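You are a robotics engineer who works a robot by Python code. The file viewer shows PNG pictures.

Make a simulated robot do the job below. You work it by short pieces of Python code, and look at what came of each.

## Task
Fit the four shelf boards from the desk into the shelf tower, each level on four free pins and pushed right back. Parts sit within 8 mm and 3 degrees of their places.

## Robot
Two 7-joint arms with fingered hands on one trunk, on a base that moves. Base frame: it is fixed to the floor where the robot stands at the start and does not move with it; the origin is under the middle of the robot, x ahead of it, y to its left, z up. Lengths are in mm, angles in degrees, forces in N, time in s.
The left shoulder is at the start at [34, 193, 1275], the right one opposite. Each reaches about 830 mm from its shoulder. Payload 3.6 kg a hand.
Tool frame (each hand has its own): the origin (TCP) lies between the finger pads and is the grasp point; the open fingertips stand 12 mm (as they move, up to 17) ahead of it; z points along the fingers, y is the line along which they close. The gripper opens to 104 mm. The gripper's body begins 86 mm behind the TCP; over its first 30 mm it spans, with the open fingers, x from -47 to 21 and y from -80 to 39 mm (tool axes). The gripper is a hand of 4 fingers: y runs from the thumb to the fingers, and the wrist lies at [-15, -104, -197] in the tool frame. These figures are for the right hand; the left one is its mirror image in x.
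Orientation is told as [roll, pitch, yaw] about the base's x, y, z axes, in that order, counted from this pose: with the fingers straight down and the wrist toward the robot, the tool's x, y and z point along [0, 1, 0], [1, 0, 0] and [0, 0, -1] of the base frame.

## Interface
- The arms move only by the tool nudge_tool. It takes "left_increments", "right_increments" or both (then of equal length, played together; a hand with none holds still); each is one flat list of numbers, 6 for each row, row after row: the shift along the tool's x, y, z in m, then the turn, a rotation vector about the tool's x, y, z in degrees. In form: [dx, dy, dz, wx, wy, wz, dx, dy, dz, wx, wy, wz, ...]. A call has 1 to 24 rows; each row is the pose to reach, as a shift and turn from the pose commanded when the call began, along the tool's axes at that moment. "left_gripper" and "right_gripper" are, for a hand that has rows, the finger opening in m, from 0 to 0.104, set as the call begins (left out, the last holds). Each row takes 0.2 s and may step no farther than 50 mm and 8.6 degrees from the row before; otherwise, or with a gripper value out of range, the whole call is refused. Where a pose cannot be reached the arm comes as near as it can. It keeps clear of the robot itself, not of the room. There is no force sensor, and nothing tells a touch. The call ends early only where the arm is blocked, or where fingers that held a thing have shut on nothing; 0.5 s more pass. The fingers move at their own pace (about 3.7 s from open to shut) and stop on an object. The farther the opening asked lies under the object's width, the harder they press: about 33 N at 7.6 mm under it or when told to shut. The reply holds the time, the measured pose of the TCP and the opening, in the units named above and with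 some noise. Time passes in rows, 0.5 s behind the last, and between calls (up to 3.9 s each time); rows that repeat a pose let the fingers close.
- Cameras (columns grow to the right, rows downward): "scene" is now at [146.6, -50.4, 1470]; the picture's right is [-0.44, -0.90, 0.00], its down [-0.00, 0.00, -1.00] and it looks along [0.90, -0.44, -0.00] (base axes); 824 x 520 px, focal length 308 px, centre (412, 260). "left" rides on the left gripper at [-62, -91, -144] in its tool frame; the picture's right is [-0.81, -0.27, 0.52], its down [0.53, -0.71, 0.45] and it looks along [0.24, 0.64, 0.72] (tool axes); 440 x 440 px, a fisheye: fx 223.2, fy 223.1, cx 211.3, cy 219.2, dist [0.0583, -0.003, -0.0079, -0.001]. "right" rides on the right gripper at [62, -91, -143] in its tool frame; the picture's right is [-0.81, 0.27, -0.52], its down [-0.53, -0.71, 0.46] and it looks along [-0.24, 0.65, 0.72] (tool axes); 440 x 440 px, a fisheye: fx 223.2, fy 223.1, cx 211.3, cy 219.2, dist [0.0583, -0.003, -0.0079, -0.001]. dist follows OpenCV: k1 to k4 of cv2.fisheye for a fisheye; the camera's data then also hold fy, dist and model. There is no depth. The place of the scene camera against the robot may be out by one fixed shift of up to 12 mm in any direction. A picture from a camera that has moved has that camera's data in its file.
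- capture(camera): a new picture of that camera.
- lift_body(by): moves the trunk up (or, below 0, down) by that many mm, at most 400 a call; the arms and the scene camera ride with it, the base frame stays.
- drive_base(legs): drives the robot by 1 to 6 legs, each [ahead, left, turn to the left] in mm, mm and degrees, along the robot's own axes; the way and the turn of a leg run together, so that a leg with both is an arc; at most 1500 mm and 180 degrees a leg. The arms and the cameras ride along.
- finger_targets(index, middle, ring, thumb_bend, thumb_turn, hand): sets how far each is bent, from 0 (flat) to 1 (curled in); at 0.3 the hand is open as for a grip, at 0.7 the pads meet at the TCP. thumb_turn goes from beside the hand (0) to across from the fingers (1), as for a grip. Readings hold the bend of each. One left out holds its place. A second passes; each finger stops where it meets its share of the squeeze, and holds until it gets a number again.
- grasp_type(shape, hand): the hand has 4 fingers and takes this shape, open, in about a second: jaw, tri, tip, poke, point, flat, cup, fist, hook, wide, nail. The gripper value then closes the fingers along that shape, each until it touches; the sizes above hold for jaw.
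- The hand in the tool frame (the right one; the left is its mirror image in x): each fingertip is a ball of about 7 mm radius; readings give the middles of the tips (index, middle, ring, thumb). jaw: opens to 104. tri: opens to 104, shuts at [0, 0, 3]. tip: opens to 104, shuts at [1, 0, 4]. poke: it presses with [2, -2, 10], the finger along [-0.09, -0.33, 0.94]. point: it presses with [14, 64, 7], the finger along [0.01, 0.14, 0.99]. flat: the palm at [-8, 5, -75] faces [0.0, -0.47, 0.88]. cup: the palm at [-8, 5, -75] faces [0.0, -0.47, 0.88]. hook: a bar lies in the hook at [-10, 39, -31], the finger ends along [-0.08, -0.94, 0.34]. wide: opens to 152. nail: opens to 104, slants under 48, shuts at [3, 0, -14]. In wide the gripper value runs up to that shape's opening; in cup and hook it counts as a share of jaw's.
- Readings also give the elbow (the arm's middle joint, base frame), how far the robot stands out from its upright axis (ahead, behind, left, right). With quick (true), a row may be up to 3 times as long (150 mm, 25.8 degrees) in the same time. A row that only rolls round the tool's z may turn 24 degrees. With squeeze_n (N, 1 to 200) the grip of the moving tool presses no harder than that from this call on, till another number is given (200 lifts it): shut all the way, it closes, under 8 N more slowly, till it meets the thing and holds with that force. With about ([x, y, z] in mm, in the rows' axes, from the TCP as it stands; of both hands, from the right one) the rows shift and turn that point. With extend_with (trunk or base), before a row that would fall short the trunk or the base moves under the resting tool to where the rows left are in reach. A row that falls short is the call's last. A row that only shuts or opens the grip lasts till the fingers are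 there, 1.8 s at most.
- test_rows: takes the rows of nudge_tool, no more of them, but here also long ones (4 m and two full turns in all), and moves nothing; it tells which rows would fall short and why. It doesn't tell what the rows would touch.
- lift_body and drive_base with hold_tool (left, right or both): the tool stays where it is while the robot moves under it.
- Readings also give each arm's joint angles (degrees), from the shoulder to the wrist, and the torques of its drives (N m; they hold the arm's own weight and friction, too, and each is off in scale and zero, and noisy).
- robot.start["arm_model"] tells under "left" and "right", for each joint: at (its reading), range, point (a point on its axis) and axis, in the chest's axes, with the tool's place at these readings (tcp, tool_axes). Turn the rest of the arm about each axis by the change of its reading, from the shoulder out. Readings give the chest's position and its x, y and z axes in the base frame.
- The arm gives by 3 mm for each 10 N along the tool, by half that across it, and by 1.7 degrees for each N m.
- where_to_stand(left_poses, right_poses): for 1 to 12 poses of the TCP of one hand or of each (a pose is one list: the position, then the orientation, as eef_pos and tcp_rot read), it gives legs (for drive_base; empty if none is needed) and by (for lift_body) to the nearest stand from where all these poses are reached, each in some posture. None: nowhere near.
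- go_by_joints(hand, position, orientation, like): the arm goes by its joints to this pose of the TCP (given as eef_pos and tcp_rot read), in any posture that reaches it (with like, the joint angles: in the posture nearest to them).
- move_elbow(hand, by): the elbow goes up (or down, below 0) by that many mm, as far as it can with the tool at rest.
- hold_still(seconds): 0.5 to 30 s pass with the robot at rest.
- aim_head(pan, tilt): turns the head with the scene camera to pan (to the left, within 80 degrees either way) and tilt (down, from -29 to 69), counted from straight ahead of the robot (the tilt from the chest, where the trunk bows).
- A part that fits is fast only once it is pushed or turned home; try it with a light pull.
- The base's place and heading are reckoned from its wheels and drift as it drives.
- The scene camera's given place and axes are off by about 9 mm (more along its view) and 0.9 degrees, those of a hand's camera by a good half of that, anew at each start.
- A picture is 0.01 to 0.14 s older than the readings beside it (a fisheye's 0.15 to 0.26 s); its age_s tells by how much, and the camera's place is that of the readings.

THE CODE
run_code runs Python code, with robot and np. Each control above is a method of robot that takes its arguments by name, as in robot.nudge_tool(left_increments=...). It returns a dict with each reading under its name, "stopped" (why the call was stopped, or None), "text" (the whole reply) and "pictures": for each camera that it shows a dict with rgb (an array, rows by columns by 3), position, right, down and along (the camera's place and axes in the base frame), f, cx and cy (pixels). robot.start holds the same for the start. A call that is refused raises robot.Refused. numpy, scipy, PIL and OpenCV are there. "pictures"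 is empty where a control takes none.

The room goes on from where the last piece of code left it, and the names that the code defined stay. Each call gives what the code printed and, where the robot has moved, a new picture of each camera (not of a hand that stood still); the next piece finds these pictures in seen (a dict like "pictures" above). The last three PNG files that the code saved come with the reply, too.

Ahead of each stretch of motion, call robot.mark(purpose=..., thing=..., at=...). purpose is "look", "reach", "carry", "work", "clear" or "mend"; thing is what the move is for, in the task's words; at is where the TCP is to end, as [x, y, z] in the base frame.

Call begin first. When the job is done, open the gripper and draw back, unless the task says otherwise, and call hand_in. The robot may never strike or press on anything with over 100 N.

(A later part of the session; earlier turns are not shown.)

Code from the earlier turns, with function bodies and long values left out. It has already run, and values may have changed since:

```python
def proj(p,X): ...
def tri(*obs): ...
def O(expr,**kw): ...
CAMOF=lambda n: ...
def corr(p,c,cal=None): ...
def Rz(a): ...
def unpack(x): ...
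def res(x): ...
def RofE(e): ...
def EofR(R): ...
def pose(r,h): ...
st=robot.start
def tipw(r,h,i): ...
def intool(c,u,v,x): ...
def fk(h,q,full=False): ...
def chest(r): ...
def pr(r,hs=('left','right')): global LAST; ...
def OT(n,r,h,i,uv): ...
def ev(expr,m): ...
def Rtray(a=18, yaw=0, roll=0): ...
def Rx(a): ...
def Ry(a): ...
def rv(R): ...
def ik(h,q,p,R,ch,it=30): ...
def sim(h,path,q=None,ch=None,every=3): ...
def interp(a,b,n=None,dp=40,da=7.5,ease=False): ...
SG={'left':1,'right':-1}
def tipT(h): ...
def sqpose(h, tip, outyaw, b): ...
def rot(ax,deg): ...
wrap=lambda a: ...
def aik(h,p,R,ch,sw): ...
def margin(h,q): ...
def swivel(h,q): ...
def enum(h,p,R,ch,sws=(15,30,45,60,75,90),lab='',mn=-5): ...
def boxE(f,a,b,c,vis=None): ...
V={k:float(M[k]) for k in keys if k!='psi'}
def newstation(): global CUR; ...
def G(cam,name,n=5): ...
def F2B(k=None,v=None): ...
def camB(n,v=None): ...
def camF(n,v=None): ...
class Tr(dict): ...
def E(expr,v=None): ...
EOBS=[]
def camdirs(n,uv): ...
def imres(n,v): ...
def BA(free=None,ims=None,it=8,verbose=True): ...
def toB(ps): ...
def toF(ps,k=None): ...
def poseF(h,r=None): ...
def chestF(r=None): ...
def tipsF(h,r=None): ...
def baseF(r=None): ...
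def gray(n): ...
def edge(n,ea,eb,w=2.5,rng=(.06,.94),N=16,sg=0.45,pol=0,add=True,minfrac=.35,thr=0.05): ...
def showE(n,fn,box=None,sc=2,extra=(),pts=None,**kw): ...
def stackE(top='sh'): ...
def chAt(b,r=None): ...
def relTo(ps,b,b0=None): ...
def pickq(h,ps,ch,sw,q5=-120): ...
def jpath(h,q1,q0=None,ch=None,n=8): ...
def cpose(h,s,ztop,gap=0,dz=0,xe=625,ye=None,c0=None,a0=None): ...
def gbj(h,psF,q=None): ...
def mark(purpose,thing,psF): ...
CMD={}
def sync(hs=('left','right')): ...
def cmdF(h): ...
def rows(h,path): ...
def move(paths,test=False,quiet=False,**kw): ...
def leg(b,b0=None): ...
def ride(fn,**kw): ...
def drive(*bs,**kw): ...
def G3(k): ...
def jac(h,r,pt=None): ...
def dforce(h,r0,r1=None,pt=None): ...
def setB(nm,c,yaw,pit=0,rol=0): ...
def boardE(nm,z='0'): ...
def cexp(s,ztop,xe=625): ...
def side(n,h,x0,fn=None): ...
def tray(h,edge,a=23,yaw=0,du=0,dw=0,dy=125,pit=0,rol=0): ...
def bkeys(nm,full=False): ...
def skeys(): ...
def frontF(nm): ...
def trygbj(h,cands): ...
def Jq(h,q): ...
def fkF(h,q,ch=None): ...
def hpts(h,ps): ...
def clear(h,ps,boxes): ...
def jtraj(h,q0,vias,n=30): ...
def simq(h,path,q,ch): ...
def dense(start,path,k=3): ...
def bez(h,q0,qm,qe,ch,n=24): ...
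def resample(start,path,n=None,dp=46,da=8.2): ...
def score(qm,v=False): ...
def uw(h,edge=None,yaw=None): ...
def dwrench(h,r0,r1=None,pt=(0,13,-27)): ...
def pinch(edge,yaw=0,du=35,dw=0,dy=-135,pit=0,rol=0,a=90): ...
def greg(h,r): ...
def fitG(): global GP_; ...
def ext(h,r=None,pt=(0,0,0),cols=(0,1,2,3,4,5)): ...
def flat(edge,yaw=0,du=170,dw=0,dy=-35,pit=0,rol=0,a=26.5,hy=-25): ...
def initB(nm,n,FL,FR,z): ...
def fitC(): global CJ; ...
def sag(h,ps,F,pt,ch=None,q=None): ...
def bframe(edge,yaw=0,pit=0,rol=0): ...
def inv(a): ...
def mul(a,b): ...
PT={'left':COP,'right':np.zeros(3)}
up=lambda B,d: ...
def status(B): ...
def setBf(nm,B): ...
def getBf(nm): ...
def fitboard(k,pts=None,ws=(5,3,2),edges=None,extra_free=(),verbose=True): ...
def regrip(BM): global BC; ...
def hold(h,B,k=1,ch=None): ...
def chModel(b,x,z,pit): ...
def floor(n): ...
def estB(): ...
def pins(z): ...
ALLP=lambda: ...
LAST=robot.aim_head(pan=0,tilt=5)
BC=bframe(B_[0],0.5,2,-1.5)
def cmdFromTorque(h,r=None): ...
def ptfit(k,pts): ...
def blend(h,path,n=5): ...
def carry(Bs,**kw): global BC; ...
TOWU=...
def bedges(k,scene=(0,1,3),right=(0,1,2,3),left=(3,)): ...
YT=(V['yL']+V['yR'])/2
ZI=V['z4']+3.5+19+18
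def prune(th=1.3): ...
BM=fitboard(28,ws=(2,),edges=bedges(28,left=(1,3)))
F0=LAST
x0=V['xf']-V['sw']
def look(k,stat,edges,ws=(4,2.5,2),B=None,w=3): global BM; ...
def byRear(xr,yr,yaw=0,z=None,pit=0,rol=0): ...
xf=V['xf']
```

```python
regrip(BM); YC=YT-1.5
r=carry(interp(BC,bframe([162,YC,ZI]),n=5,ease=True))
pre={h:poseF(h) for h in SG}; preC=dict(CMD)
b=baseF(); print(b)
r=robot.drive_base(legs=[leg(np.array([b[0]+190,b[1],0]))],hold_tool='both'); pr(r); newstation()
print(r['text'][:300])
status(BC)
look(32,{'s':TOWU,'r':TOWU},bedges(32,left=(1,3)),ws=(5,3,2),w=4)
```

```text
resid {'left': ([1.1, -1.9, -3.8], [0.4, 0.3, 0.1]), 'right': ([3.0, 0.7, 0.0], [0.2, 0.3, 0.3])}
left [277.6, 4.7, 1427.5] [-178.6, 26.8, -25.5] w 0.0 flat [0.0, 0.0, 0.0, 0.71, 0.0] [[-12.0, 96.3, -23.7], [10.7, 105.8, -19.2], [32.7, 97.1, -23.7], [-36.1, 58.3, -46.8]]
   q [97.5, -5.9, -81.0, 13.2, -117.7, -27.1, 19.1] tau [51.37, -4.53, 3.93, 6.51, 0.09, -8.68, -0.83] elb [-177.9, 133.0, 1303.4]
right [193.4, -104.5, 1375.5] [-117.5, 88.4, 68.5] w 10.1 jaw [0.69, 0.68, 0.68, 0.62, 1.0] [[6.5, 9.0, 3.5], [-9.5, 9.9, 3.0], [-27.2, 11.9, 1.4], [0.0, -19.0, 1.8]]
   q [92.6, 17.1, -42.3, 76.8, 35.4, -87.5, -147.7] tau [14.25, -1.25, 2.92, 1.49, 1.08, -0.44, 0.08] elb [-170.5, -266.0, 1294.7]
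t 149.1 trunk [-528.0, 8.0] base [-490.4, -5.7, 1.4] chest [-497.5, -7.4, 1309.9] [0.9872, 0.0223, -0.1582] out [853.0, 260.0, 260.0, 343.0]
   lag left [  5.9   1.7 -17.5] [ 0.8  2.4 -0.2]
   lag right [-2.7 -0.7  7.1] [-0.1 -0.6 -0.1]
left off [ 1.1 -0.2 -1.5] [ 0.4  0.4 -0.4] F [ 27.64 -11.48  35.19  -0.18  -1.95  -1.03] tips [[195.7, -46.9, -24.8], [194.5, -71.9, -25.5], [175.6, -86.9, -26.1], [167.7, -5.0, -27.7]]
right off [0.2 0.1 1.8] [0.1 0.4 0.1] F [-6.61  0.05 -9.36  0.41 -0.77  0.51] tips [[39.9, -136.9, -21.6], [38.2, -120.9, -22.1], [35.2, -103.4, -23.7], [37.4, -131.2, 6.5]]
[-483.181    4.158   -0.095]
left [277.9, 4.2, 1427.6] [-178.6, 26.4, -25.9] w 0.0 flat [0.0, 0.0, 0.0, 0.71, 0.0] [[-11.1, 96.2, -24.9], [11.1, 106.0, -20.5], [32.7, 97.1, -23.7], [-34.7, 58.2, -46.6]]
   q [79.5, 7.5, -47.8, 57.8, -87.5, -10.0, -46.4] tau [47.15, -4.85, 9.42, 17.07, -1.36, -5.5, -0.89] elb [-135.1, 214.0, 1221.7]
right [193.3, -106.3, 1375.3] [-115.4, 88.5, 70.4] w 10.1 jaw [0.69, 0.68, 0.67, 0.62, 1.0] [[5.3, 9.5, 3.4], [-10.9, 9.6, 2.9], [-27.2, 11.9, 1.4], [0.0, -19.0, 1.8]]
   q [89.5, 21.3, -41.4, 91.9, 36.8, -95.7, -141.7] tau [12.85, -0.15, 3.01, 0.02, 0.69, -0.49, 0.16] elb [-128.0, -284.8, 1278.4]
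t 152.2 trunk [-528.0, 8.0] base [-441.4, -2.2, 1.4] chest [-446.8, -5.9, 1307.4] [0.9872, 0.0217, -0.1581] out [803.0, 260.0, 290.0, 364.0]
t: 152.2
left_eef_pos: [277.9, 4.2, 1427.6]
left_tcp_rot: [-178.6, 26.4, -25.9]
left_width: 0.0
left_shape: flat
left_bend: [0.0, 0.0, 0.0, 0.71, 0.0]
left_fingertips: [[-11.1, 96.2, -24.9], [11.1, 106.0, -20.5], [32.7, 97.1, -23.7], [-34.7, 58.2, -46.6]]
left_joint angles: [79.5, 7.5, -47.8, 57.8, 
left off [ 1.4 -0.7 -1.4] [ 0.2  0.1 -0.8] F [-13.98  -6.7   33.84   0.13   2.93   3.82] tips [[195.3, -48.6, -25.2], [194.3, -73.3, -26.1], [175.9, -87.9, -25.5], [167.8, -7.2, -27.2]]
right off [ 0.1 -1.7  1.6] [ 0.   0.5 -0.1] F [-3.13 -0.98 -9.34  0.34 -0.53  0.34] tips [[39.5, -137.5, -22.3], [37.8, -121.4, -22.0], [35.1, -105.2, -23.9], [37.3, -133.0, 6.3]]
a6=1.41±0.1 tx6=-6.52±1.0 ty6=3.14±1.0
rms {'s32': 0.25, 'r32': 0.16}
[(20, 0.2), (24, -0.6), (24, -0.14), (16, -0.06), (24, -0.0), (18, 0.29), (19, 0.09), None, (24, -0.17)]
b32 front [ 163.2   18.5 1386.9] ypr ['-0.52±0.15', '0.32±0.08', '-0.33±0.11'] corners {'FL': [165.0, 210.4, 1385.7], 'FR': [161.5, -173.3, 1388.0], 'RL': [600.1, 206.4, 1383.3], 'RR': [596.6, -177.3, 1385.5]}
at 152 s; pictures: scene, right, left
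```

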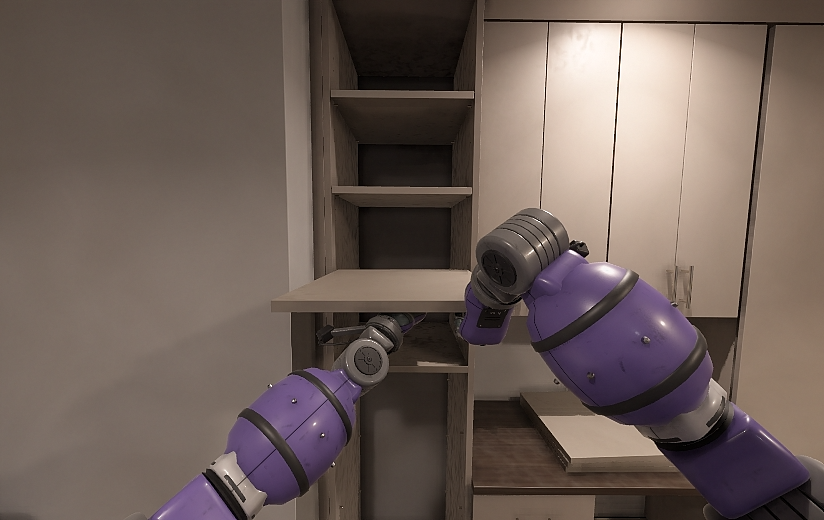

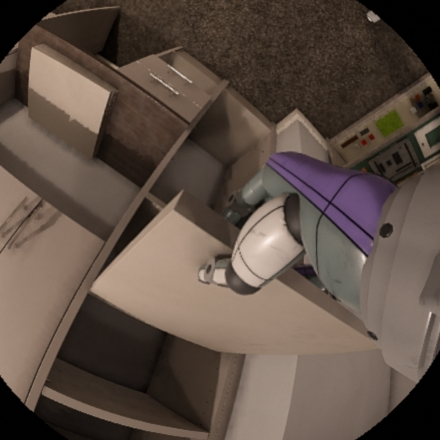

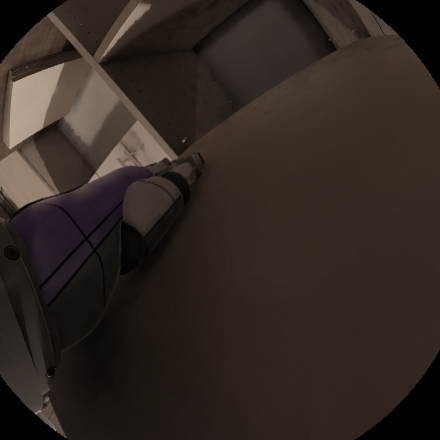

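```python
print(r['text'][-700:]); print([k for k in r if k not in st])
```

```text
3, -106.3, 1375.3]
right_tcp_rot: [-115.4, 88.5, 70.4]
right_width: 10.1
right_shape: jaw
right_bend: [0.69, 0.68, 0.67, 0.62, 1.0]
right_fingertips: [[5.3, 9.5, 3.4], [-10.9, 9.6, 2.9], [-27.2, 11.9, 1.4], [0.0, -19.0, 1.8]]
right_joint angles: [89.5, 21.3, -41.4, 91.9, 36.8, -95.7, -141.7]
right_joint torques: [12.85, -0.15, 3.01, 0.02, 0.69, -0.49, 0.16]
right_elbow: [-128.0, -284.8, 1278.4]
trunk travel left (down, up): [-528.0, 8.0]
robot x, y, heading: [-441.4, -2.2, 1.4]
stands out: [803.0, 260.0, 290.0, 364.0]
chest position: [-446.8, -5.9, 1307.4]
chest axes: [[0.9872, 0.0217, -0.1581], [-0.022, 0.9998, -0.0002], [0.1581, 0.0036, 0.9874]]
head pan, tilt: [-0.1, 5.0]
cut short: leg 1
['cut short']
at 152 s; pictures: none, as the robot has not moved
```

```python
_pr=pr
def pr(r,hs=('left','right')):
    _pr(r,hs); ex={k:r[k] for k in r if k not in st}
    if ex: print('EXTRA',ex)
b=baseF()
r=robot.drive_base(legs=[leg(np.array([b[0]+145,b[1],0]))],hold_tool='both'); pr(r); newstation(); status(BC)
```

```text
left [278.0, 8.0, 1422.7] [-178.9, 27.9, -25.7] w 95.8 flat [0.0, 0.0, 0.0, 0.7, 0.0] [[-11.1, 96.2, -24.9], [11.1, 106.0, -20.5], [32.2, 97.5, -24.1], [-34.2, 59.1, -46.7]]
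   q [78.6, 28.9, -65.7, 105.3, -32.5, -39.8, -88.9] tau [29.69, -0.47, 10.87, 5.52, -2.74, -0.01, -0.57] elb [-20.6, 326.4, 1217.3]
right [192.7, -103.1, 1373.7] [-108.3, 88.8, 78.0] w 10.1 jaw [0.68, 0.67, 0.67, 0.62, 1.0] [[4.4, 10.7, 4.1], [-11.6, 11.6, 4.3], [-26.6, 11.5, -1.0], [-1.0, -18.1, 1.5]]
   q [89.3, 29.2, -40.3, 124.2, 48.3, -115.6, -122.4] tau [15.62, 1.14, 5.68, -1.28, -1.16, 0.86, 0.08] elb [5.8, -321.1, 1281.6]
t 156.4 trunk [-528.0, 9.0] base [-291.6, 2.6, 1.3] chest [-301.6, -2.2, 1308.1] [0.987, 0.0261, -0.1585] out [656.0, 260.0, 389.0, 402.0]
left off [ 0.9  3.2 -6.3] [ 0.7  1.5 -0.4] F [-3.76 -1.24 16.4   0.62  1.07  0.58] tips [[193.2, -43.8, -32.1], [192.4, -68.4, -33.2], [174.5, -82.8, -32.7], [165.9, -3.3, -33.6]]
right off [-1.   1.5 -0. ] [-0.2  0.8  0.5] F [-0.18 -3.13  0.4   0.54 -0.62  0.61] tips [[39.1, -133.4, -25.0], [37.9, -117.4, -25.6], [31.3, -102.9, -25.2], [35.9, -128.8, 3.9]]
at 156 s; pictures: scene, right, left
```

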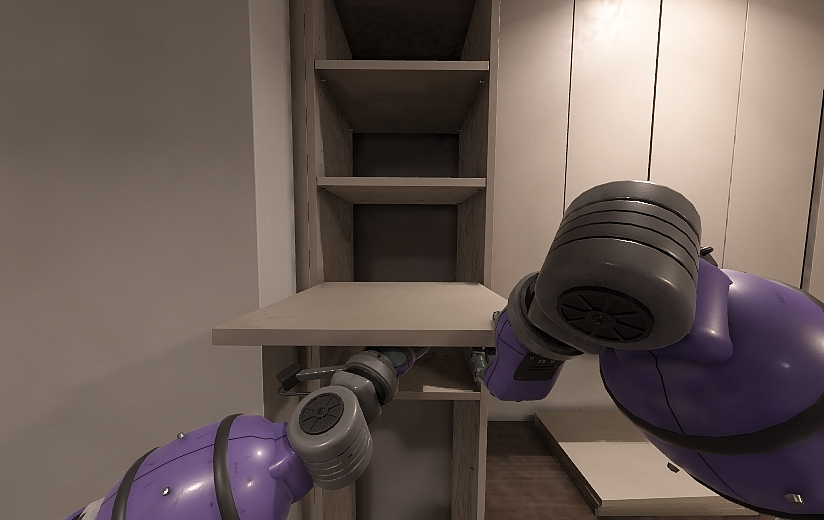

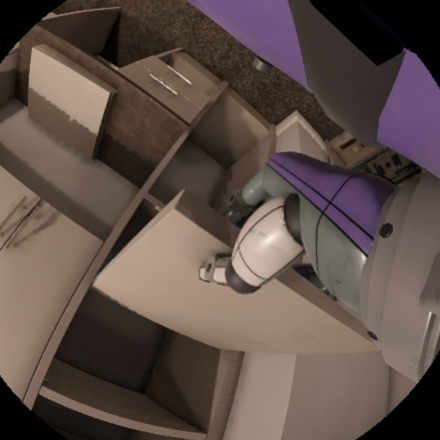

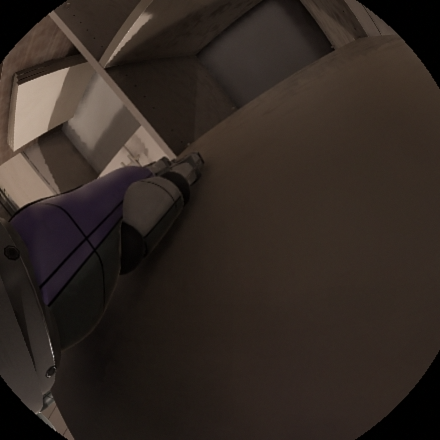

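```python
look(33,{'s':TOWU,'r':TOWU},bedges(33,left=(1,3)),ws=(5,3,2),w=4,B=bframe(BC[0]+[0,0,-2],0,2.2))
sync()
Bs=[bframe([163,YC,ZI])]*2+interp(bframe([163,YC,ZI]),bframe([352,YC,ZI]),n=13,ease=True)
r=move({h:[hold(h,B) for B in Bs] for h in SG}); BC=Bs[-1]; status(BC)
look(34,{'s':TOWU,'r':TOWU},bedges(34,left=(3,)),ws=(5,3,2),w=3)
```

```text
a7=1.49±0.1 tx7=-6.03±0.9 ty7=4.33±1.0
rms {'s33': 0.3, 'r33': 0.11}
[(20, 0.3), (23, -0.37), (23, -0.04), (19, -0.1), (23, -0.07), (19, 0.16), (20, 0.18), None, (24, 0.03)]
b33 front [ 162.8   20.1 1387.2] ypr ['-0.41±0.14', '2.21±0.08', '-0.07±0.10'] corners {'FL': [164.1, 212.0, 1386.9], 'FR': [161.4, -171.7, 1387.4], 'RL': [598.9, 208.8, 1370.2], 'RR': [596.2, -174.9, 1370.6]}
left [470.9, 9.1, 1429.9] [-178.4, 27.8, -24.9] w 0.0 flat [0.0, 0.0, 0.01, 0.72, 0.0] [[-11.4, 95.9, -24.1], [10.3, 106.0, -19.3], [33.3, 97.1, -24.0], [-35.3, 57.9, -47.0]]
   q [95.4, 0.3, -74.5, 27.5, -109.4, -21.5, 2.8] tau [53.19, -1.64, 7.54, 7.6, -0.62, -9.89, -0.99] elb [21.9, 174.2, 1293.0]
right [388.3, -99.3, 1374.4] [-120.4, 88.3, 65.7] w 9.7 jaw [0.69, 0.69, 0.68, 0.61, 1.0] [[9.4, 9.0, 4.1], [-10.1, 9.6, 3.2], [-27.0, 11.2, 0.2], [-0.1, -19.5, 1.9]]
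   q [99.2, 23.1, -55.9, 77.9, 45.5, -82.0, -140.2] tau [12.26, -0.84, 2.82, -1.03, 0.64, -0.38, 0.02] elb [22.8, -284.0, 1323.4]
t 159.9 trunk [-528.0, 9.0] base [-291.6, 2.6, 1.3] chest [-300.9, -2.7, 1309.0] [0.9868, 0.0261, -0.1596] out [849.0, 260.0, 260.0, 372.0]
EXTRA {"left joints allow a turn about the tool's z of": [0.0, 0.0], "right joints allow a turn about the tool's z of": [190.0, -130.0]}
   lag left [  8.3  -0.9 -17.5] [1.1 3.2 0.4]
   lag right [ 1.  -2.1  6. ] [-0.  -0.7 -0. ]
left off [ 3.2 -2.3  0.9] [1.  1.2 0.1] F [ 7.97 -3.63 34.78 -0.3  -1.44 -0.18] tips [[196.3, -48.0, -23.8], [196.4, -72.4, -24.8], [176.9, -88.3, -25.4], [167.8, -6.5, -25.8]]
right off [ 3.9 -1.3  0.7] [0.1 0.3 0.2] F [ 3.46  0.97 -9.03  0.04  0.07  0.05] tips [[44.5, -141.1, -22.7], [42.0, -121.7, -22.9], [37.7, -105.1, -24.1], [41.1, -132.6, 6.0]]
a7=1.46±0.1 tx7=-6.54±0.8 ty7=5.01±0.9
rms {'s34': 0.23, 'r34': 0.1}
[(23, 0.04), (22, -0.15), (24, -0.1), (20, -0.01), (24, 0.06), (12, -0.01), (24, 0.07), (23, 0.01)]
b34 front [ 357.    22.5 1390. ] ypr ['-0.61±0.17', '0.71±0.08', '0.42±0.11'] corners {'FL': [359.1, 214.4, 1391.5], 'FR': [354.9, -169.3, 1388.6], 'RL': [794.1, 209.8, 1386.1], 'RR': [790.0, -173.9, 1383.2]}
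at 160 s; pictures: scene, right, left
```

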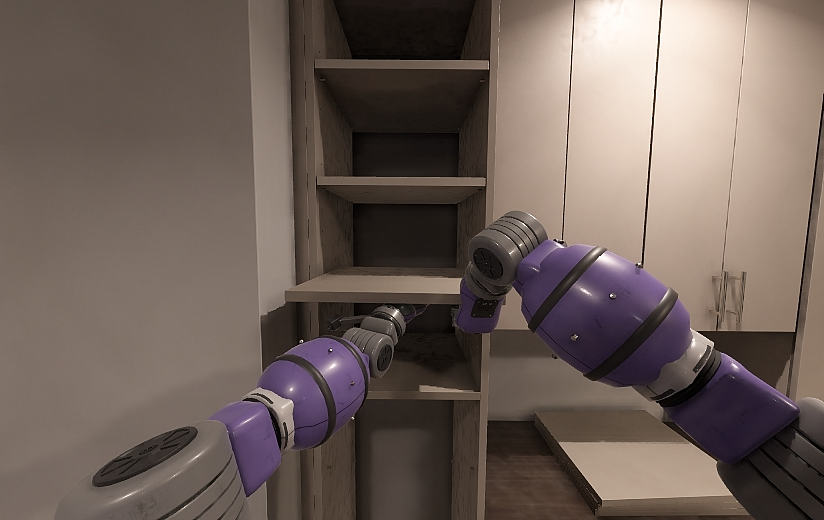

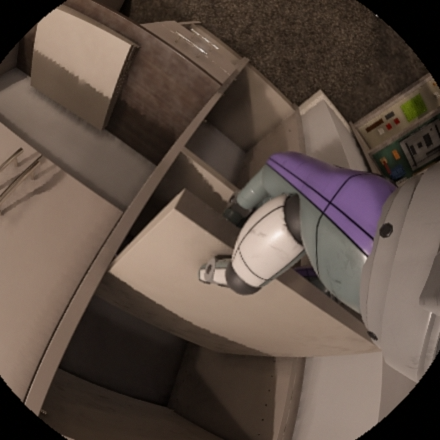

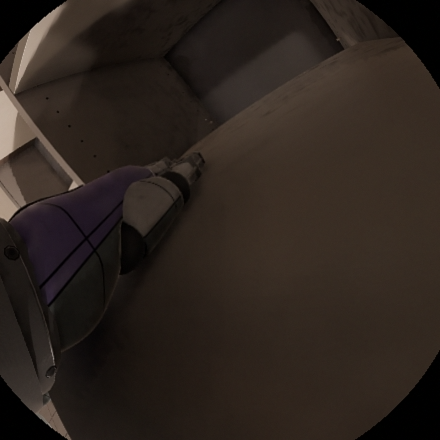

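```python
regrip(BM); b=baseF()
r=robot.drive_base(legs=[leg(np.array([b[0]+195,b[1]-8,0]))],hold_tool='both'); pr(r); newstation(); status(BC); sync(); print(baseF())
look(35,{'s':TOWU,'r':TOWU},bedges(35,left=(3,)),ws=(5,3,2),w=4)
```

```text
resid {'left': ([-2.3, 0.6, -3.3], [-0.3, -0.8, -0.2]), 'right': ([-0.9, 2.0, -0.5], [0.1, -0.0, 0.0])}
left [471.8, 9.6, 1429.3] [-178.2, 27.4, -24.9] w 96.0 flat [0.0, 0.0, 0.0, 0.72, 0.0] [[-12.0, 96.4, -25.2], [10.9, 106.5, -19.7], [32.7, 98.1, -24.2], [-34.2, 58.5, -47.4]]
   q [82.9, 6.9, -51.4, 53.1, -90.0, -10.9, -40.5] tau [50.02, -5.31, 9.14, 16.41, -1.48, -6.66, -0.72] elb [50.6, 210.3, 1237.8]
right [389.5, -99.3, 1373.2] [-118.1, 88.3, 68.0] w 9.8 jaw [0.68, 0.68, 0.68, 0.62, 1.0] [[8.6, 10.1, 4.2], [-11.4, 10.0, 3.1], [-27.0, 11.2, 0.2], [0.3, -18.0, 2.5]]
   q [97.8, 26.6, -55.2, 88.4, 46.0, -87.1, -135.4] tau [12.23, -1.23, 3.05, -0.76, 0.81, -0.31, 0.02] elb [51.9, -305.5, 1317.0]
t 161.9 trunk [-528.0, 9.0] base [-260.8, -4.6, 1.8] chest [-265.9, -1.8, 1308.0] [0.9869, 0.0257, -0.1595] out [814.0, 260.0, 286.0, 389.0]
EXTRA {'cut short': 'leg 1'}
left off [ 0.9  0.5 -0.6] [-0.  -0.4 -0.1] F [  1.39 -10.01  32.59  -0.75  -0.33   1.9 ] tips [[194.3, -49.8, -24.4], [194.3, -75.4, -24.6], [176.1, -90.6, -25.4], [165.0, -10.3, -26.6]]
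right off [ 1.2 -0.  -1.2] [0.  0.1 0. ] F [ 1.37  1.55 -8.33  0.04  0.09  0.02] tips [[43.1, -144.6, -25.5], [40.2, -124.8, -25.1], [35.9, -109.5, -26.1], [40.0, -137.1, 2.7]]
[-254.419   -3.115    0.336]
a8=1.43±0.1 tx8=-6.02±0.7 ty8=4.09±0.9
rms {'s35': 0.31, 'r35': 0.16}
[(21, -0.04), (22, -0.13), (24, -0.07), (19, -0.0), (24, 0.02), (12, 0.02), (24, -0.0), (23, 0.07)]
b35 front [ 358.4   22.5 1389.7] ypr ['-0.68±0.17', '0.35±0.08', '0.90±0.11'] corners {'FL': [360.7, 214.4, 1392.8], 'FR': [356.1, -169.3, 1386.7], 'RL': [795.8, 209.2, 1390.2], 'RR': [791.2, -174.4, 1384.1]}
at 162 s; pictures: scene, left
```

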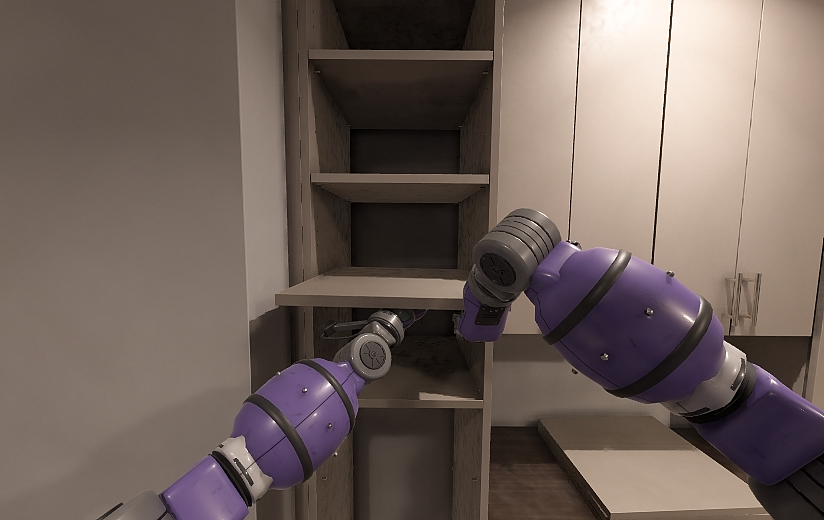

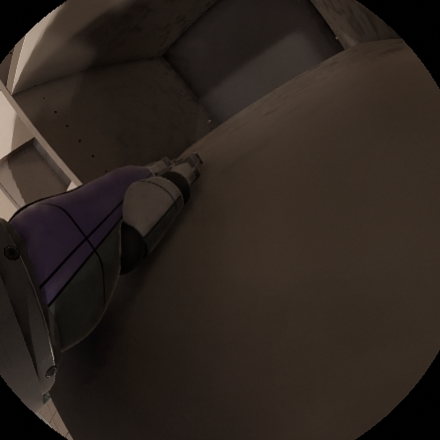

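```python
def rehold(B=None,n=1):
    global BC
    BC=B or BC; r=move({h:[hold(h,BC)]*n for h in SG}); status(BC); return r
rehold(bframe([358,YT-0.5,1389],-0.2,0,0))
b=baseF()
r=robot.drive_base(legs=[leg(np.array([-92,b[1],0]))],hold_tool='both'); pr(r); newstation(); status(BC); sync(); print(baseF())
look(36,{'s':TOWU,'r':TOWU},bedges(36,left=(3,)),ws=(5,3,2),w=4)
```

```text
left [470.0, 9.1, 1435.0] [-178.4, 26.4, -24.4] w 0.0 flat [0.0, 0.0, 0.0, 0.7, 0.0] [[-11.0, 96.5, -24.3], [12.0, 105.9, -20.7], [32.9, 99.0, -25.2], [-34.2, 58.5, -47.4]]
   q [82.8, 6.4, -50.7, 53.0, -90.7, -11.6, -40.8] tau [47.44, -5.0, 8.43, 16.52, -1.54, -6.04, -0.79] elb [50.8, 210.2, 1234.8]
right [389.2, -101.9, 1374.5] [-146.7, 88.4, 39.6] w 9.8 jaw [0.68, 0.68, 0.68, 0.62, 1.0] [[5.5, 10.3, 3.2], [-11.4, 10.0, 3.1], [-27.0, 11.2, 0.2], [0.3, -18.0, 2.5]]
   q [97.7, 27.3, -55.2, 89.0, 45.9, -86.8, -136.0] tau [11.79, -1.53, 3.09, 0.1, 0.91, 0.15, -0.01] elb [49.0, -312.3, 1315.5]
t 162.6 trunk [-528.0, 9.0] base [-260.7, -4.7, 1.8] chest [-266.2, -2.6, 1309.6] [0.9871, 0.0257, -0.1581] out [812.0, 260.0, 284.0, 392.0]
EXTRA {"left joints allow a turn about the tool's z of": [0.0, 0.0], "right joints allow a turn about the tool's z of": [180.0, -130.0]}
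   lag left [  5.8   0.  -13.5] [ 0.9  2.5 -0.1]
   lag right [-0.7 -0.8  5.6] [-0.1 -0.6 -0.3]
left off [-2.1  3.2  4.4] [-0.2 -0.5  0.1] F [-8.02 -7.03 30.07 -0.41  0.45  2.17] tips [[191.5, -48.2, -18.4], [190.2, -73.2, -19.9], [173.7, -88.3, -21.4], [162.1, -7.6, -21.6]]
right off [-1.8  1.5 -0.3] [-0.1  0.2 -0.2] F [ -1.52   0.85 -10.71   0.35  -0.93   0.48] tips [[38.8, -140.2, -24.8], [37.2, -123.4, -24.2], [33.0, -108.1, -25.3], [37.0, -135.5, 3.5]]
left [465.4, 11.6, 1433.9] [-179.0, 26.6, -23.9] w 96.2 flat [0.01, 0.0, 0.0, 0.71, 0.0] [[-12.1, 95.5, -23.9], [9.5, 105.5, -19.0], [33.0, 97.1, -23.6], [-35.3, 58.2, -46.7]]
   q [76.9, 27.8, -62.9, 107.7, -31.5, -42.8, -93.7] tau [40.39, -2.84, 16.71, 10.83, -5.43, 0.75, -0.93] elb [178.4, 321.4, 1208.8]
right [385.9, -100.1, 1375.8] [-148.2, 88.3, 38.1] w 9.5 jaw [0.7, 0.69, 0.69, 0.61, 1.0] [[6.8, 9.0, 3.6], [-11.0, 9.5, 2.9], [-27.1, 10.7, -0.6], [0.3, -19.7, 2.3]]
   q [96.8, 35.6, -50.0, 125.9, 54.5, -108.1, -115.3] tau [8.37, 0.62, 1.85, -3.58, 0.54, -0.51, 0.16] elb [188.6, -345.4, 1316.7]
t 167.0 trunk [-528.0, 9.0] base [-96.3, 5.2, 1.3] chest [-103.7, 2.7, 1308.2] [0.9871, 0.02, -0.1589] out [648.0, 260.0, 385.0, 431.0]
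left off [-6.6  5.8  3.3] [-0.6 -0.1  0.9] F [-11.18  -3.37  33.81   0.78   2.03   1.52] tips [[186.6, -43.8, -19.0], [187.3, -68.0, -19.5], [168.5, -85.1, -20.2], [157.3, -4.0, -22.4]]
right off [-5.   3.4  1. ] [-0.1  0.1 -0.2] F [  4.29  -1.69 -10.15   0.16   0.01   0.15] tips [[36.1, -139.6, -22.2], [33.8, -121.9, -22.5], [28.9, -106.2, -23.5], [33.5, -133.7, 6.5]]
[-90.222   3.365  -0.132]
a9=1.49±0.1 tx9=-5.33±0.6 ty9=6.46±0.8
rms {'s36': 0.22, 'r36': 0.13}
[(22, -0.18), (24, 0.23), (23, -0.23), (19, 0.13), (24, 0.02), (13, 1.68), (24, -0.17), (22, 0.21)]
b36 front [ 351.9   20.4 1390.2] ypr ['0.04±0.15', '-0.65±0.08', '0.49±0.10'] corners {'FL': [351.8, 212.2, 1391.9], 'FR': [352.1, -171.5, 1388.6], 'RL': [786.9, 212.6, 1396.8], 'RR': [787.2, -171.1, 1393.6]}
at 167 s; pictures: scene, right, left
```

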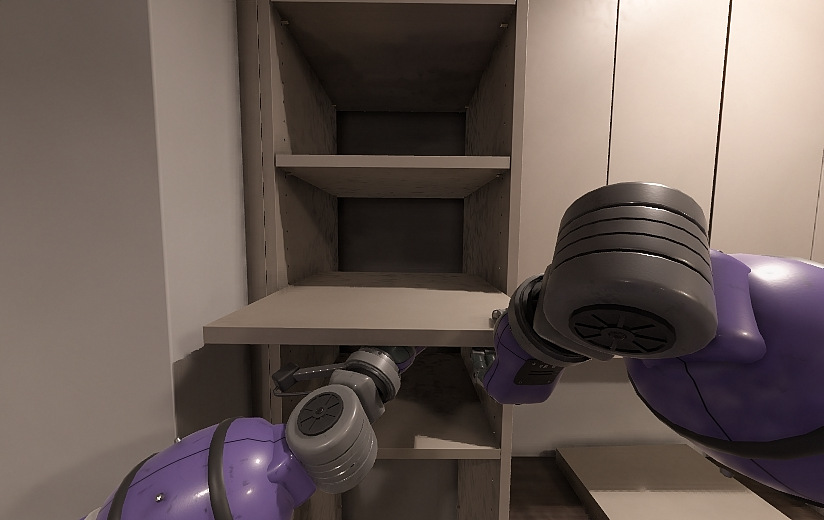

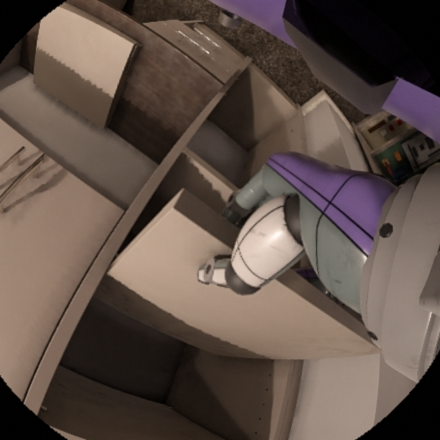

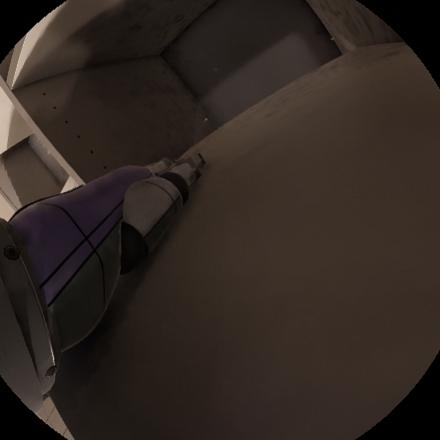

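```python
Bs=[bframe([353,YT,1388])]+interp(bframe([353,YT,1388]),bframe([537,YT,1387],0,-.3),n=14,ease=True)
r=move({h:[hold(h,B) for B in Bs] for h in SG}); BC=Bs[-1]; status(BC)
look(37,{'s':TOWU,'r':TOWU},bedges(37,left=(3,)),ws=(5,3,2),w=3)
showE('l37','c.png',box=(130,0,440,200),sc=4,extra=boardE('b37','-19'),pts=ALLP(),gam=.45,grid=20)
```

```text
left [650.0, 14.5, 1429.6] [-178.1, 27.3, -24.4] w 0.3 flat [0.01, 0.01, 0.0, 0.72, 0.0] [[-14.6, 95.5, -24.3], [8.7, 104.4, -18.7], [33.0, 96.5, -23.0], [-37.8, 56.5, -47.4]]
   q [87.8, 5.7, -59.2, 44.3, -101.7, -15.1, -21.4] tau [51.31, -4.87, 9.54, 14.64, -1.35, -8.49, -0.97] elb [222.8, 206.3, 1258.5]
right [569.0, -95.8, 1372.8] [-152.0, 88.1, 34.6] w 10.0 jaw [0.7, 0.69, 0.68, 0.62, 1.0] [[2.5, 9.3, 3.1], [-11.3, 10.1, 3.6], [-27.1, 10.7, -0.6], [-0.9, -19.0, 1.8]]
   q [101.9, 27.0, -62.3, 83.6, 49.1, -80.2, -135.3] tau [11.57, -3.08, 2.97, 0.62, 1.51, 0.48, -0.14] elb [208.7, -302.9, 1335.5]
t 170.5 trunk [-528.0, 9.0] base [-96.3, 5.1, 1.3] chest [-103.4, 2.2, 1309.2] [0.9869, 0.0199, -0.1604] out [831.0, 260.0, 277.0, 389.0]
EXTRA {"left joints allow a turn about the tool's z of": [0.0, 0.0], "right joints allow a turn about the tool's z of": [190.0, -130.0]}
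   lag left [  6.6  -0.1 -17.2] [1.1 3.2 0.3]
   lag right [-1.3 -2.6  5.8] [-0.1 -0.6 -0.2]
left off [-1.7  0.2  0.4] [ 0.4  0.4 -0.3] F [-4.57 -7.83 33.56 -0.59  0.07  2.4 ] tips [[191.5, -47.3, -23.4], [190.3, -72.9, -23.1], [171.3, -90.5, -24.0], [161.5, -6.2, -25.1]]
right off [-2.3 -0.4 -0.2] [-0.1  0.1 -0.1] F [ -0.4    3.01 -10.94   0.4   -0.63   0.69] tips [[37.9, -139.1, -23.6], [37.2, -125.3, -24.2], [31.6, -109.9, -24.7], [35.7, -136.3, 4.7]]
a9=1.54±0.1 tx9=-5.86±0.7 ty9=5.56±0.8
rms {'s37': 0.21, 'r37': 0.25}
[(21, -0.07), (24, -0.03), (24, -0.23), (18, 0.03), (24, 0.05), None, (21, 0.07), (24, 0.1)]
b37 front [ 536.6   22.8 1387.2] ypr ['-0.66±0.29', '-0.18±0.09', '0.23±0.15'] corners {'FL': [538.8, 214.6, 1387.9], 'FR': [534.4, -169.1, 1386.4], 'RL': [973.9, 209.6, 1389.3], 'RR': [969.5, -174.1, 1387.8]}
at 171 s; pictures: scene, right, left, c.png
```

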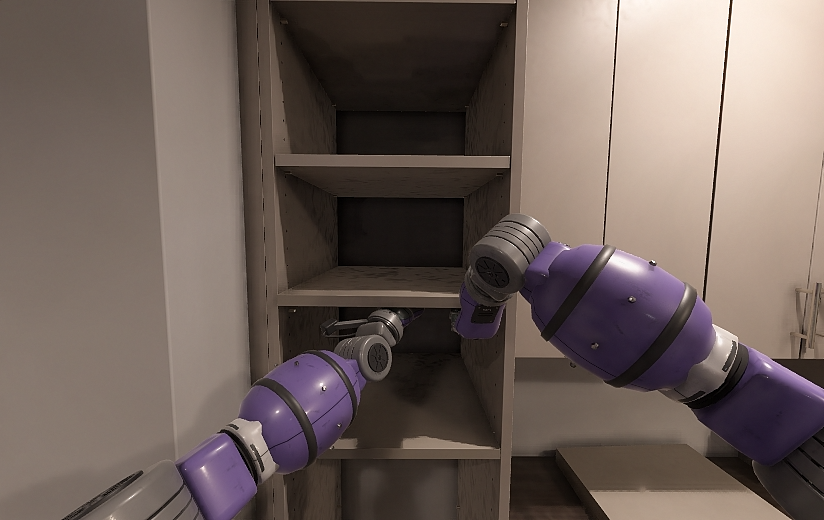

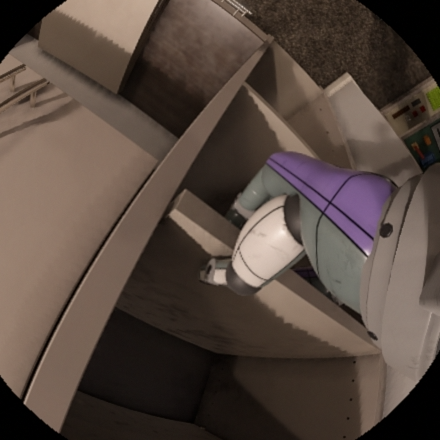

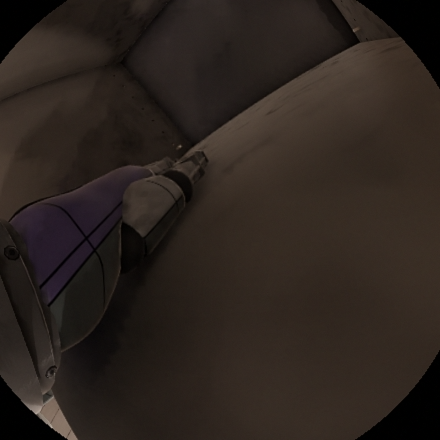

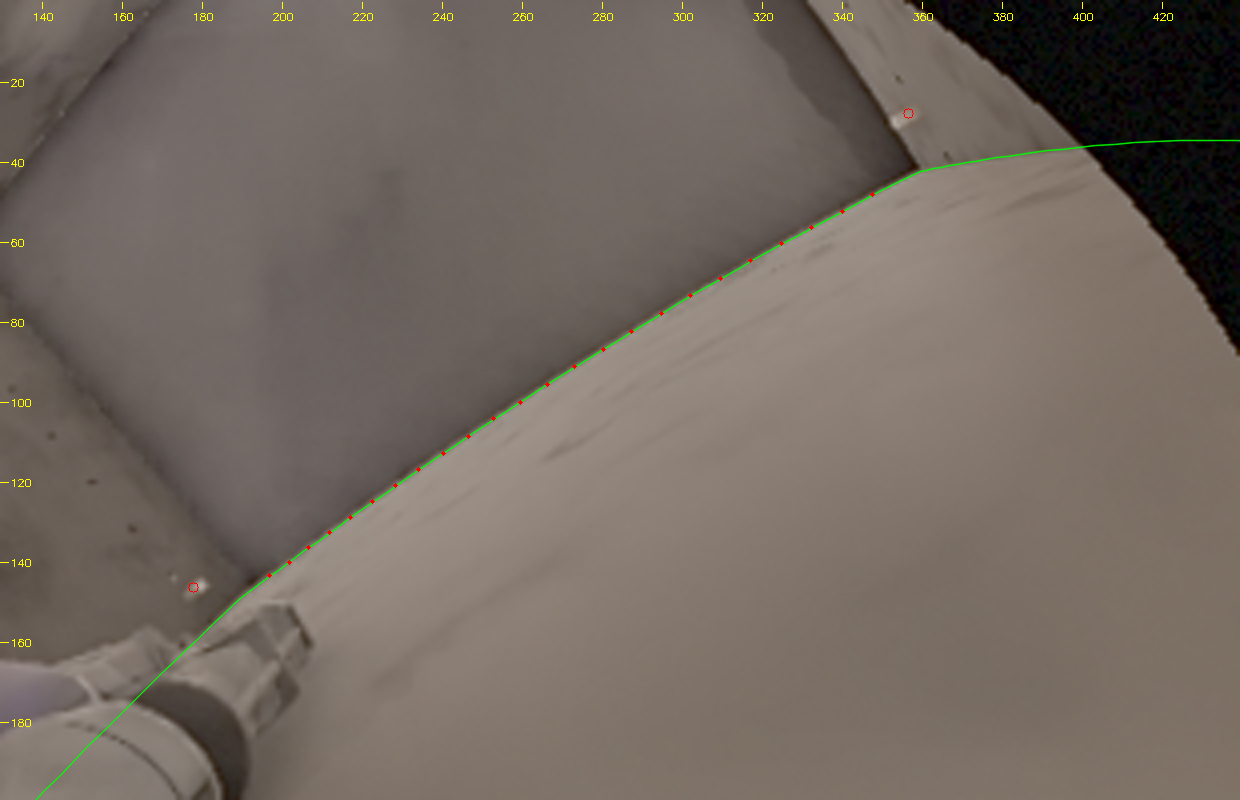

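```python
ZS=V['z4']+3.9+19
BS=bframe([541,YT,ZS])
Bs=interp(BC,BS,n=4,ease=True)
paths={h:[hold(h,B) for B in Bs]+[hold(h,BS,k) for k in (.7,.35,0)] for h in SG}
paths['left']+=[up(paths['left'][-1],d) for d in ([0,0,-8],[-5,0,-20],[-15,0,-30])]; paths['right']+=[paths['right'][-1]]*3
r=move(paths); F0=r; BC=BS; status(BC)
mark('work','first shelf board (push it right back)',hold('right',up(BS,[9,0,0]),0))
r=move({'right':[hold('right',up(BS,[d,0,0]),0) for d in (4,8,12,15)]}); status(BC); print(dforce('right',F0,pt=np.zeros(3)))
look(38,{'s':TOWU,'r':TOWU},bedges(38,left=(3,)),ws=(5,3,2),w=3,B=up(BS,[7,0,0]))
```

```text
left [637.7, 13.1, 1382.6] [-178.5, 27.1, -24.4] w 96.2 flat [0.0, 0.0, 0.0, 0.32, 0.0] [[-11.2, 95.8, -23.6], [11.3, 106.1, -18.4], [32.6, 97.2, -24.1], [-39.9, 57.0, -47.5]]
   q [82.2, 7.2, -59.9, 48.1, -101.6, -19.0, -23.3] tau [22.23, -0.82, 3.35, 4.17, -0.15, -1.03, -0.13] elb [211.0, 217.0, 1227.3]
right [574.4, -97.0, 1356.6] [-147.0, 88.2, 39.5] w 9.9 jaw [0.68, 0.67, 0.67, 0.62, 1.0] [[5.0, 10.3, 4.0], [-9.5, 11.1, 4.0], [-27.9, 11.1, 0.5], [-1.0, -17.8, 2.0]]
   q [100.1, 27.3, -62.9, 83.4, 48.2, -78.4, -135.2] tau [19.69, -1.39, 6.61, 1.87, -0.07, 0.96, -0.04] elb [213.0, -303.5, 1326.1]
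t 173.8 trunk [-528.0, 9.0] base [-96.3, 5.2, 1.3] chest [-104.0, 2.1, 1307.3] [0.9872, 0.0201, -0.1585] out [820.0, 260.0, 285.0, 390.0]
EXTRA {"left joints allow a turn about the tool's z of": [0.0, 0.0], "right joints allow a turn about the tool's z of": [200.0, -130.0]}
   lag left [-2.7 -0.6  0.7] [ 0.   0.1 -0.1]
   lag right [-0.4 -1.4  0.4] [-0.   0.  -0.3]
left off [-17.7  -0.6 -29.3] [ 0.   0.1 -0.1] F [-2.37  0.25  0.72  0.05  0.34  0.27] tips [[174.8, -51.7, -52.2], [175.1, -77.0, -52.7], [156.1, -91.3, -54.3], [147.1, -5.6, -55.1]]
right off [-0.4 -1.4  0.4] [-0.   0.  -0.3] F [-5.79  1.16 -0.32  0.25 -0.54  0.27] tips [[41.0, -142.5, -24.0], [39.7, -128.0, -24.6], [34.7, -110.0, -24.4], [37.8, -137.2, 4.1]]
right [582.4, -95.0, 1356.8] [-151.1, 88.2, 35.5] w 10.0 jaw [0.68, 0.68, 0.67, 0.62, 1.0] [[5.0, 10.3, 4.0], [-11.5, 11.0, 2.4], [-27.9, 11.1, 0.5], [-2.4, -17.2, 1.5]]
   q [100.3, 26.1, -63.1, 80.2, 48.3, -77.1, -136.8] tau [20.72, -1.87, 7.05, -0.03, -0.97, 2.44, -0.11] elb [210.2, -296.2, 1325.6]
t 174.9 trunk [-528.0, 9.0] base [-96.3, 5.2, 1.3] chest [-108.3, 1.0, 1307.8] [0.9874, 0.02, -0.1569] out [818.0, 260.0, 285.0, 385.0]
EXTRA {"right joints allow a turn about the tool's z of": [190.0, -130.0]}
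   lag right [-7.3  0.4  0.6] [-0.1 -0.1 -0.2]
left off [-18.3  -0.8 -28. ] [ 0.1 -0.  -0.3] F [-1.13  0.45  1.57  0.16  0.3  -0.05] tips [[174.3, -52.0, -50.7], [174.5, -77.3, -51.3], [155.5, -91.5, -52.9], [146.7, -5.9, -53.7]]
right off [7.7 0.4 0.6] [-0.1 -0.1 -0.2] F [10.12  3.89  2.93  0.26 -0.01  0.08] tips [[49.0, -140.7, -23.8], [46.0, -124.4, -24.3], [42.7, -108.2, -24.2], [45.2, -134.0, 3.7]]
[13.3  1.8  1.9]
a9=1.54±0.1 tx9=-5.74±0.7 ty9=5.46±0.7
rms {'s38': 0.23, 'r38': 0.23}
[(21, -0.08), (22, 0.05), (23, -0.25), (19, 0.04), (24, -0.07), None, (19, -0.04), (24, 0.21)]
b38 front [ 548.3   20.5 1368.9] ypr ['-0.19±0.28', '0.01±0.09', '-0.00±0.16'] corners {'FL': [548.9, 212.4, 1368.9], 'FR': [547.6, -171.3, 1368.9], 'RL': [984.0, 210.9, 1368.9], 'RR': [982.7, -172.8, 1368.9]}
at 175 s; pictures: scene, right, left
```

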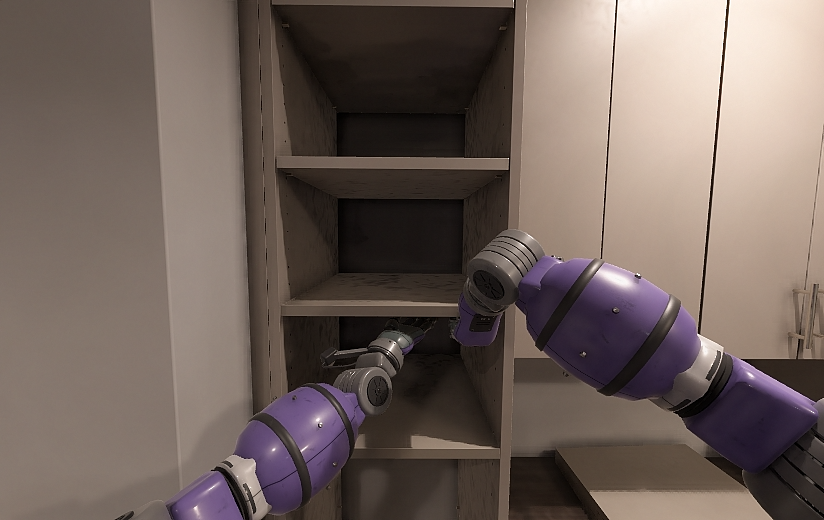

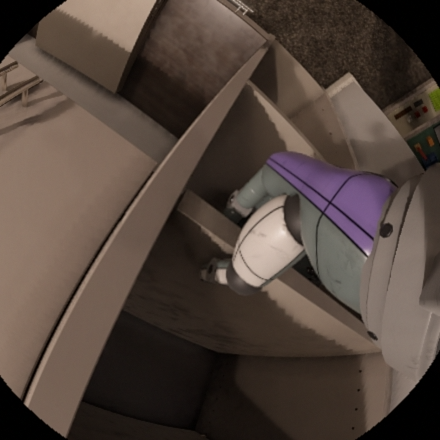

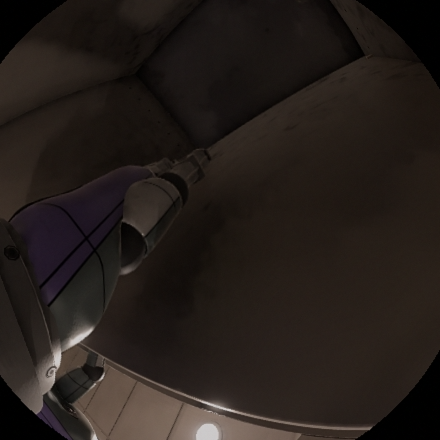

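```python
r=move({'right':[hold('right',up(BS,[d,0,0]),0) for d in (19,23)]}); status(BC); print(dforce('right',F0,pt=np.zeros(3)))
look(39,{'s':TOWU,'r':TOWU},bedges(39,left=(3,)),ws=(5,3,2),w=3,B=up(BS,[8,0,0]))
showE('l39','c.png',box=(130,0,440,200),sc=4,gam=.45,grid=20)
```

```text
right [583.3, -94.2, 1356.6] [-151.5, 88.1, 35.2] w 10.3 jaw [0.68, 0.68, 0.67, 0.62, 1.0] [[7.3, 10.2, 3.8], [-11.5, 11.0, 2.4], [-27.9, 11.1, 0.5], [-0.4, -18.3, 1.1]]
   q [100.3, 25.6, -63.1, 79.0, 48.3, -76.4, -137.4] tau [21.4, -0.32, 7.52, -2.87, -2.23, 3.63, -0.25] elb [211.3, -295.9, 1326.6]
t 175.8 trunk [-528.0, 9.0] base [-96.5, 5.2, 1.3] chest [-109.3, 2.2, 1308.7] [0.9878, 0.02, -0.1547] out [815.0, 260.0, 285.0, 382.0]
EXTRA {"right joints allow a turn about the tool's z of": [190.0, -130.0]}
   lag right [-14.5   1.3   0.4] [-0.1 -0.1 -0.1]
left off [-21.8   0.4 -26. ] [ 0.  -0.1 -0.2] F [ 0.86  0.15  0.71  0.05 -0.11 -0.15] tips [[171.0, -50.8, -48.6], [171.2, -76.0, -49.2], [152.3, -90.3, -50.7], [143.3, -4.7, -51.6]]
right off [8.5 1.3 0.4] [-0.1 -0.1 -0.1] F [26.41  3.18  5.74  0.28  0.42  0.23] tips [[49.9, -142.1, -24.0], [46.8, -123.5, -24.5], [43.4, -107.3, -24.4], [45.7, -135.2, 4.6]]
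[28.1  1.5  3.6]
a9=1.56±0.1 tx9=-5.88±0.7 ty9=5.15±0.7
rms {'s39': 0.3, 'r39': 0.17}
[(21, -0.06), (20, -0.04), (24, -0.32), (20, 0.11), (24, -0.11), None, (20, -0.09), (24, 0.32)]
b39 front [ 549.2   21.2 1368.7] ypr ['-0.28±0.28', '0.02±0.09', '0.06±0.16'] corners {'FL': [550.2, 213.0, 1368.9], 'FR': [548.3, -170.7, 1368.5], 'RL': [985.3, 210.8, 1368.8], 'RR': [983.4, -172.8, 1368.4]}
at 176 s; pictures: scene, c.png
```

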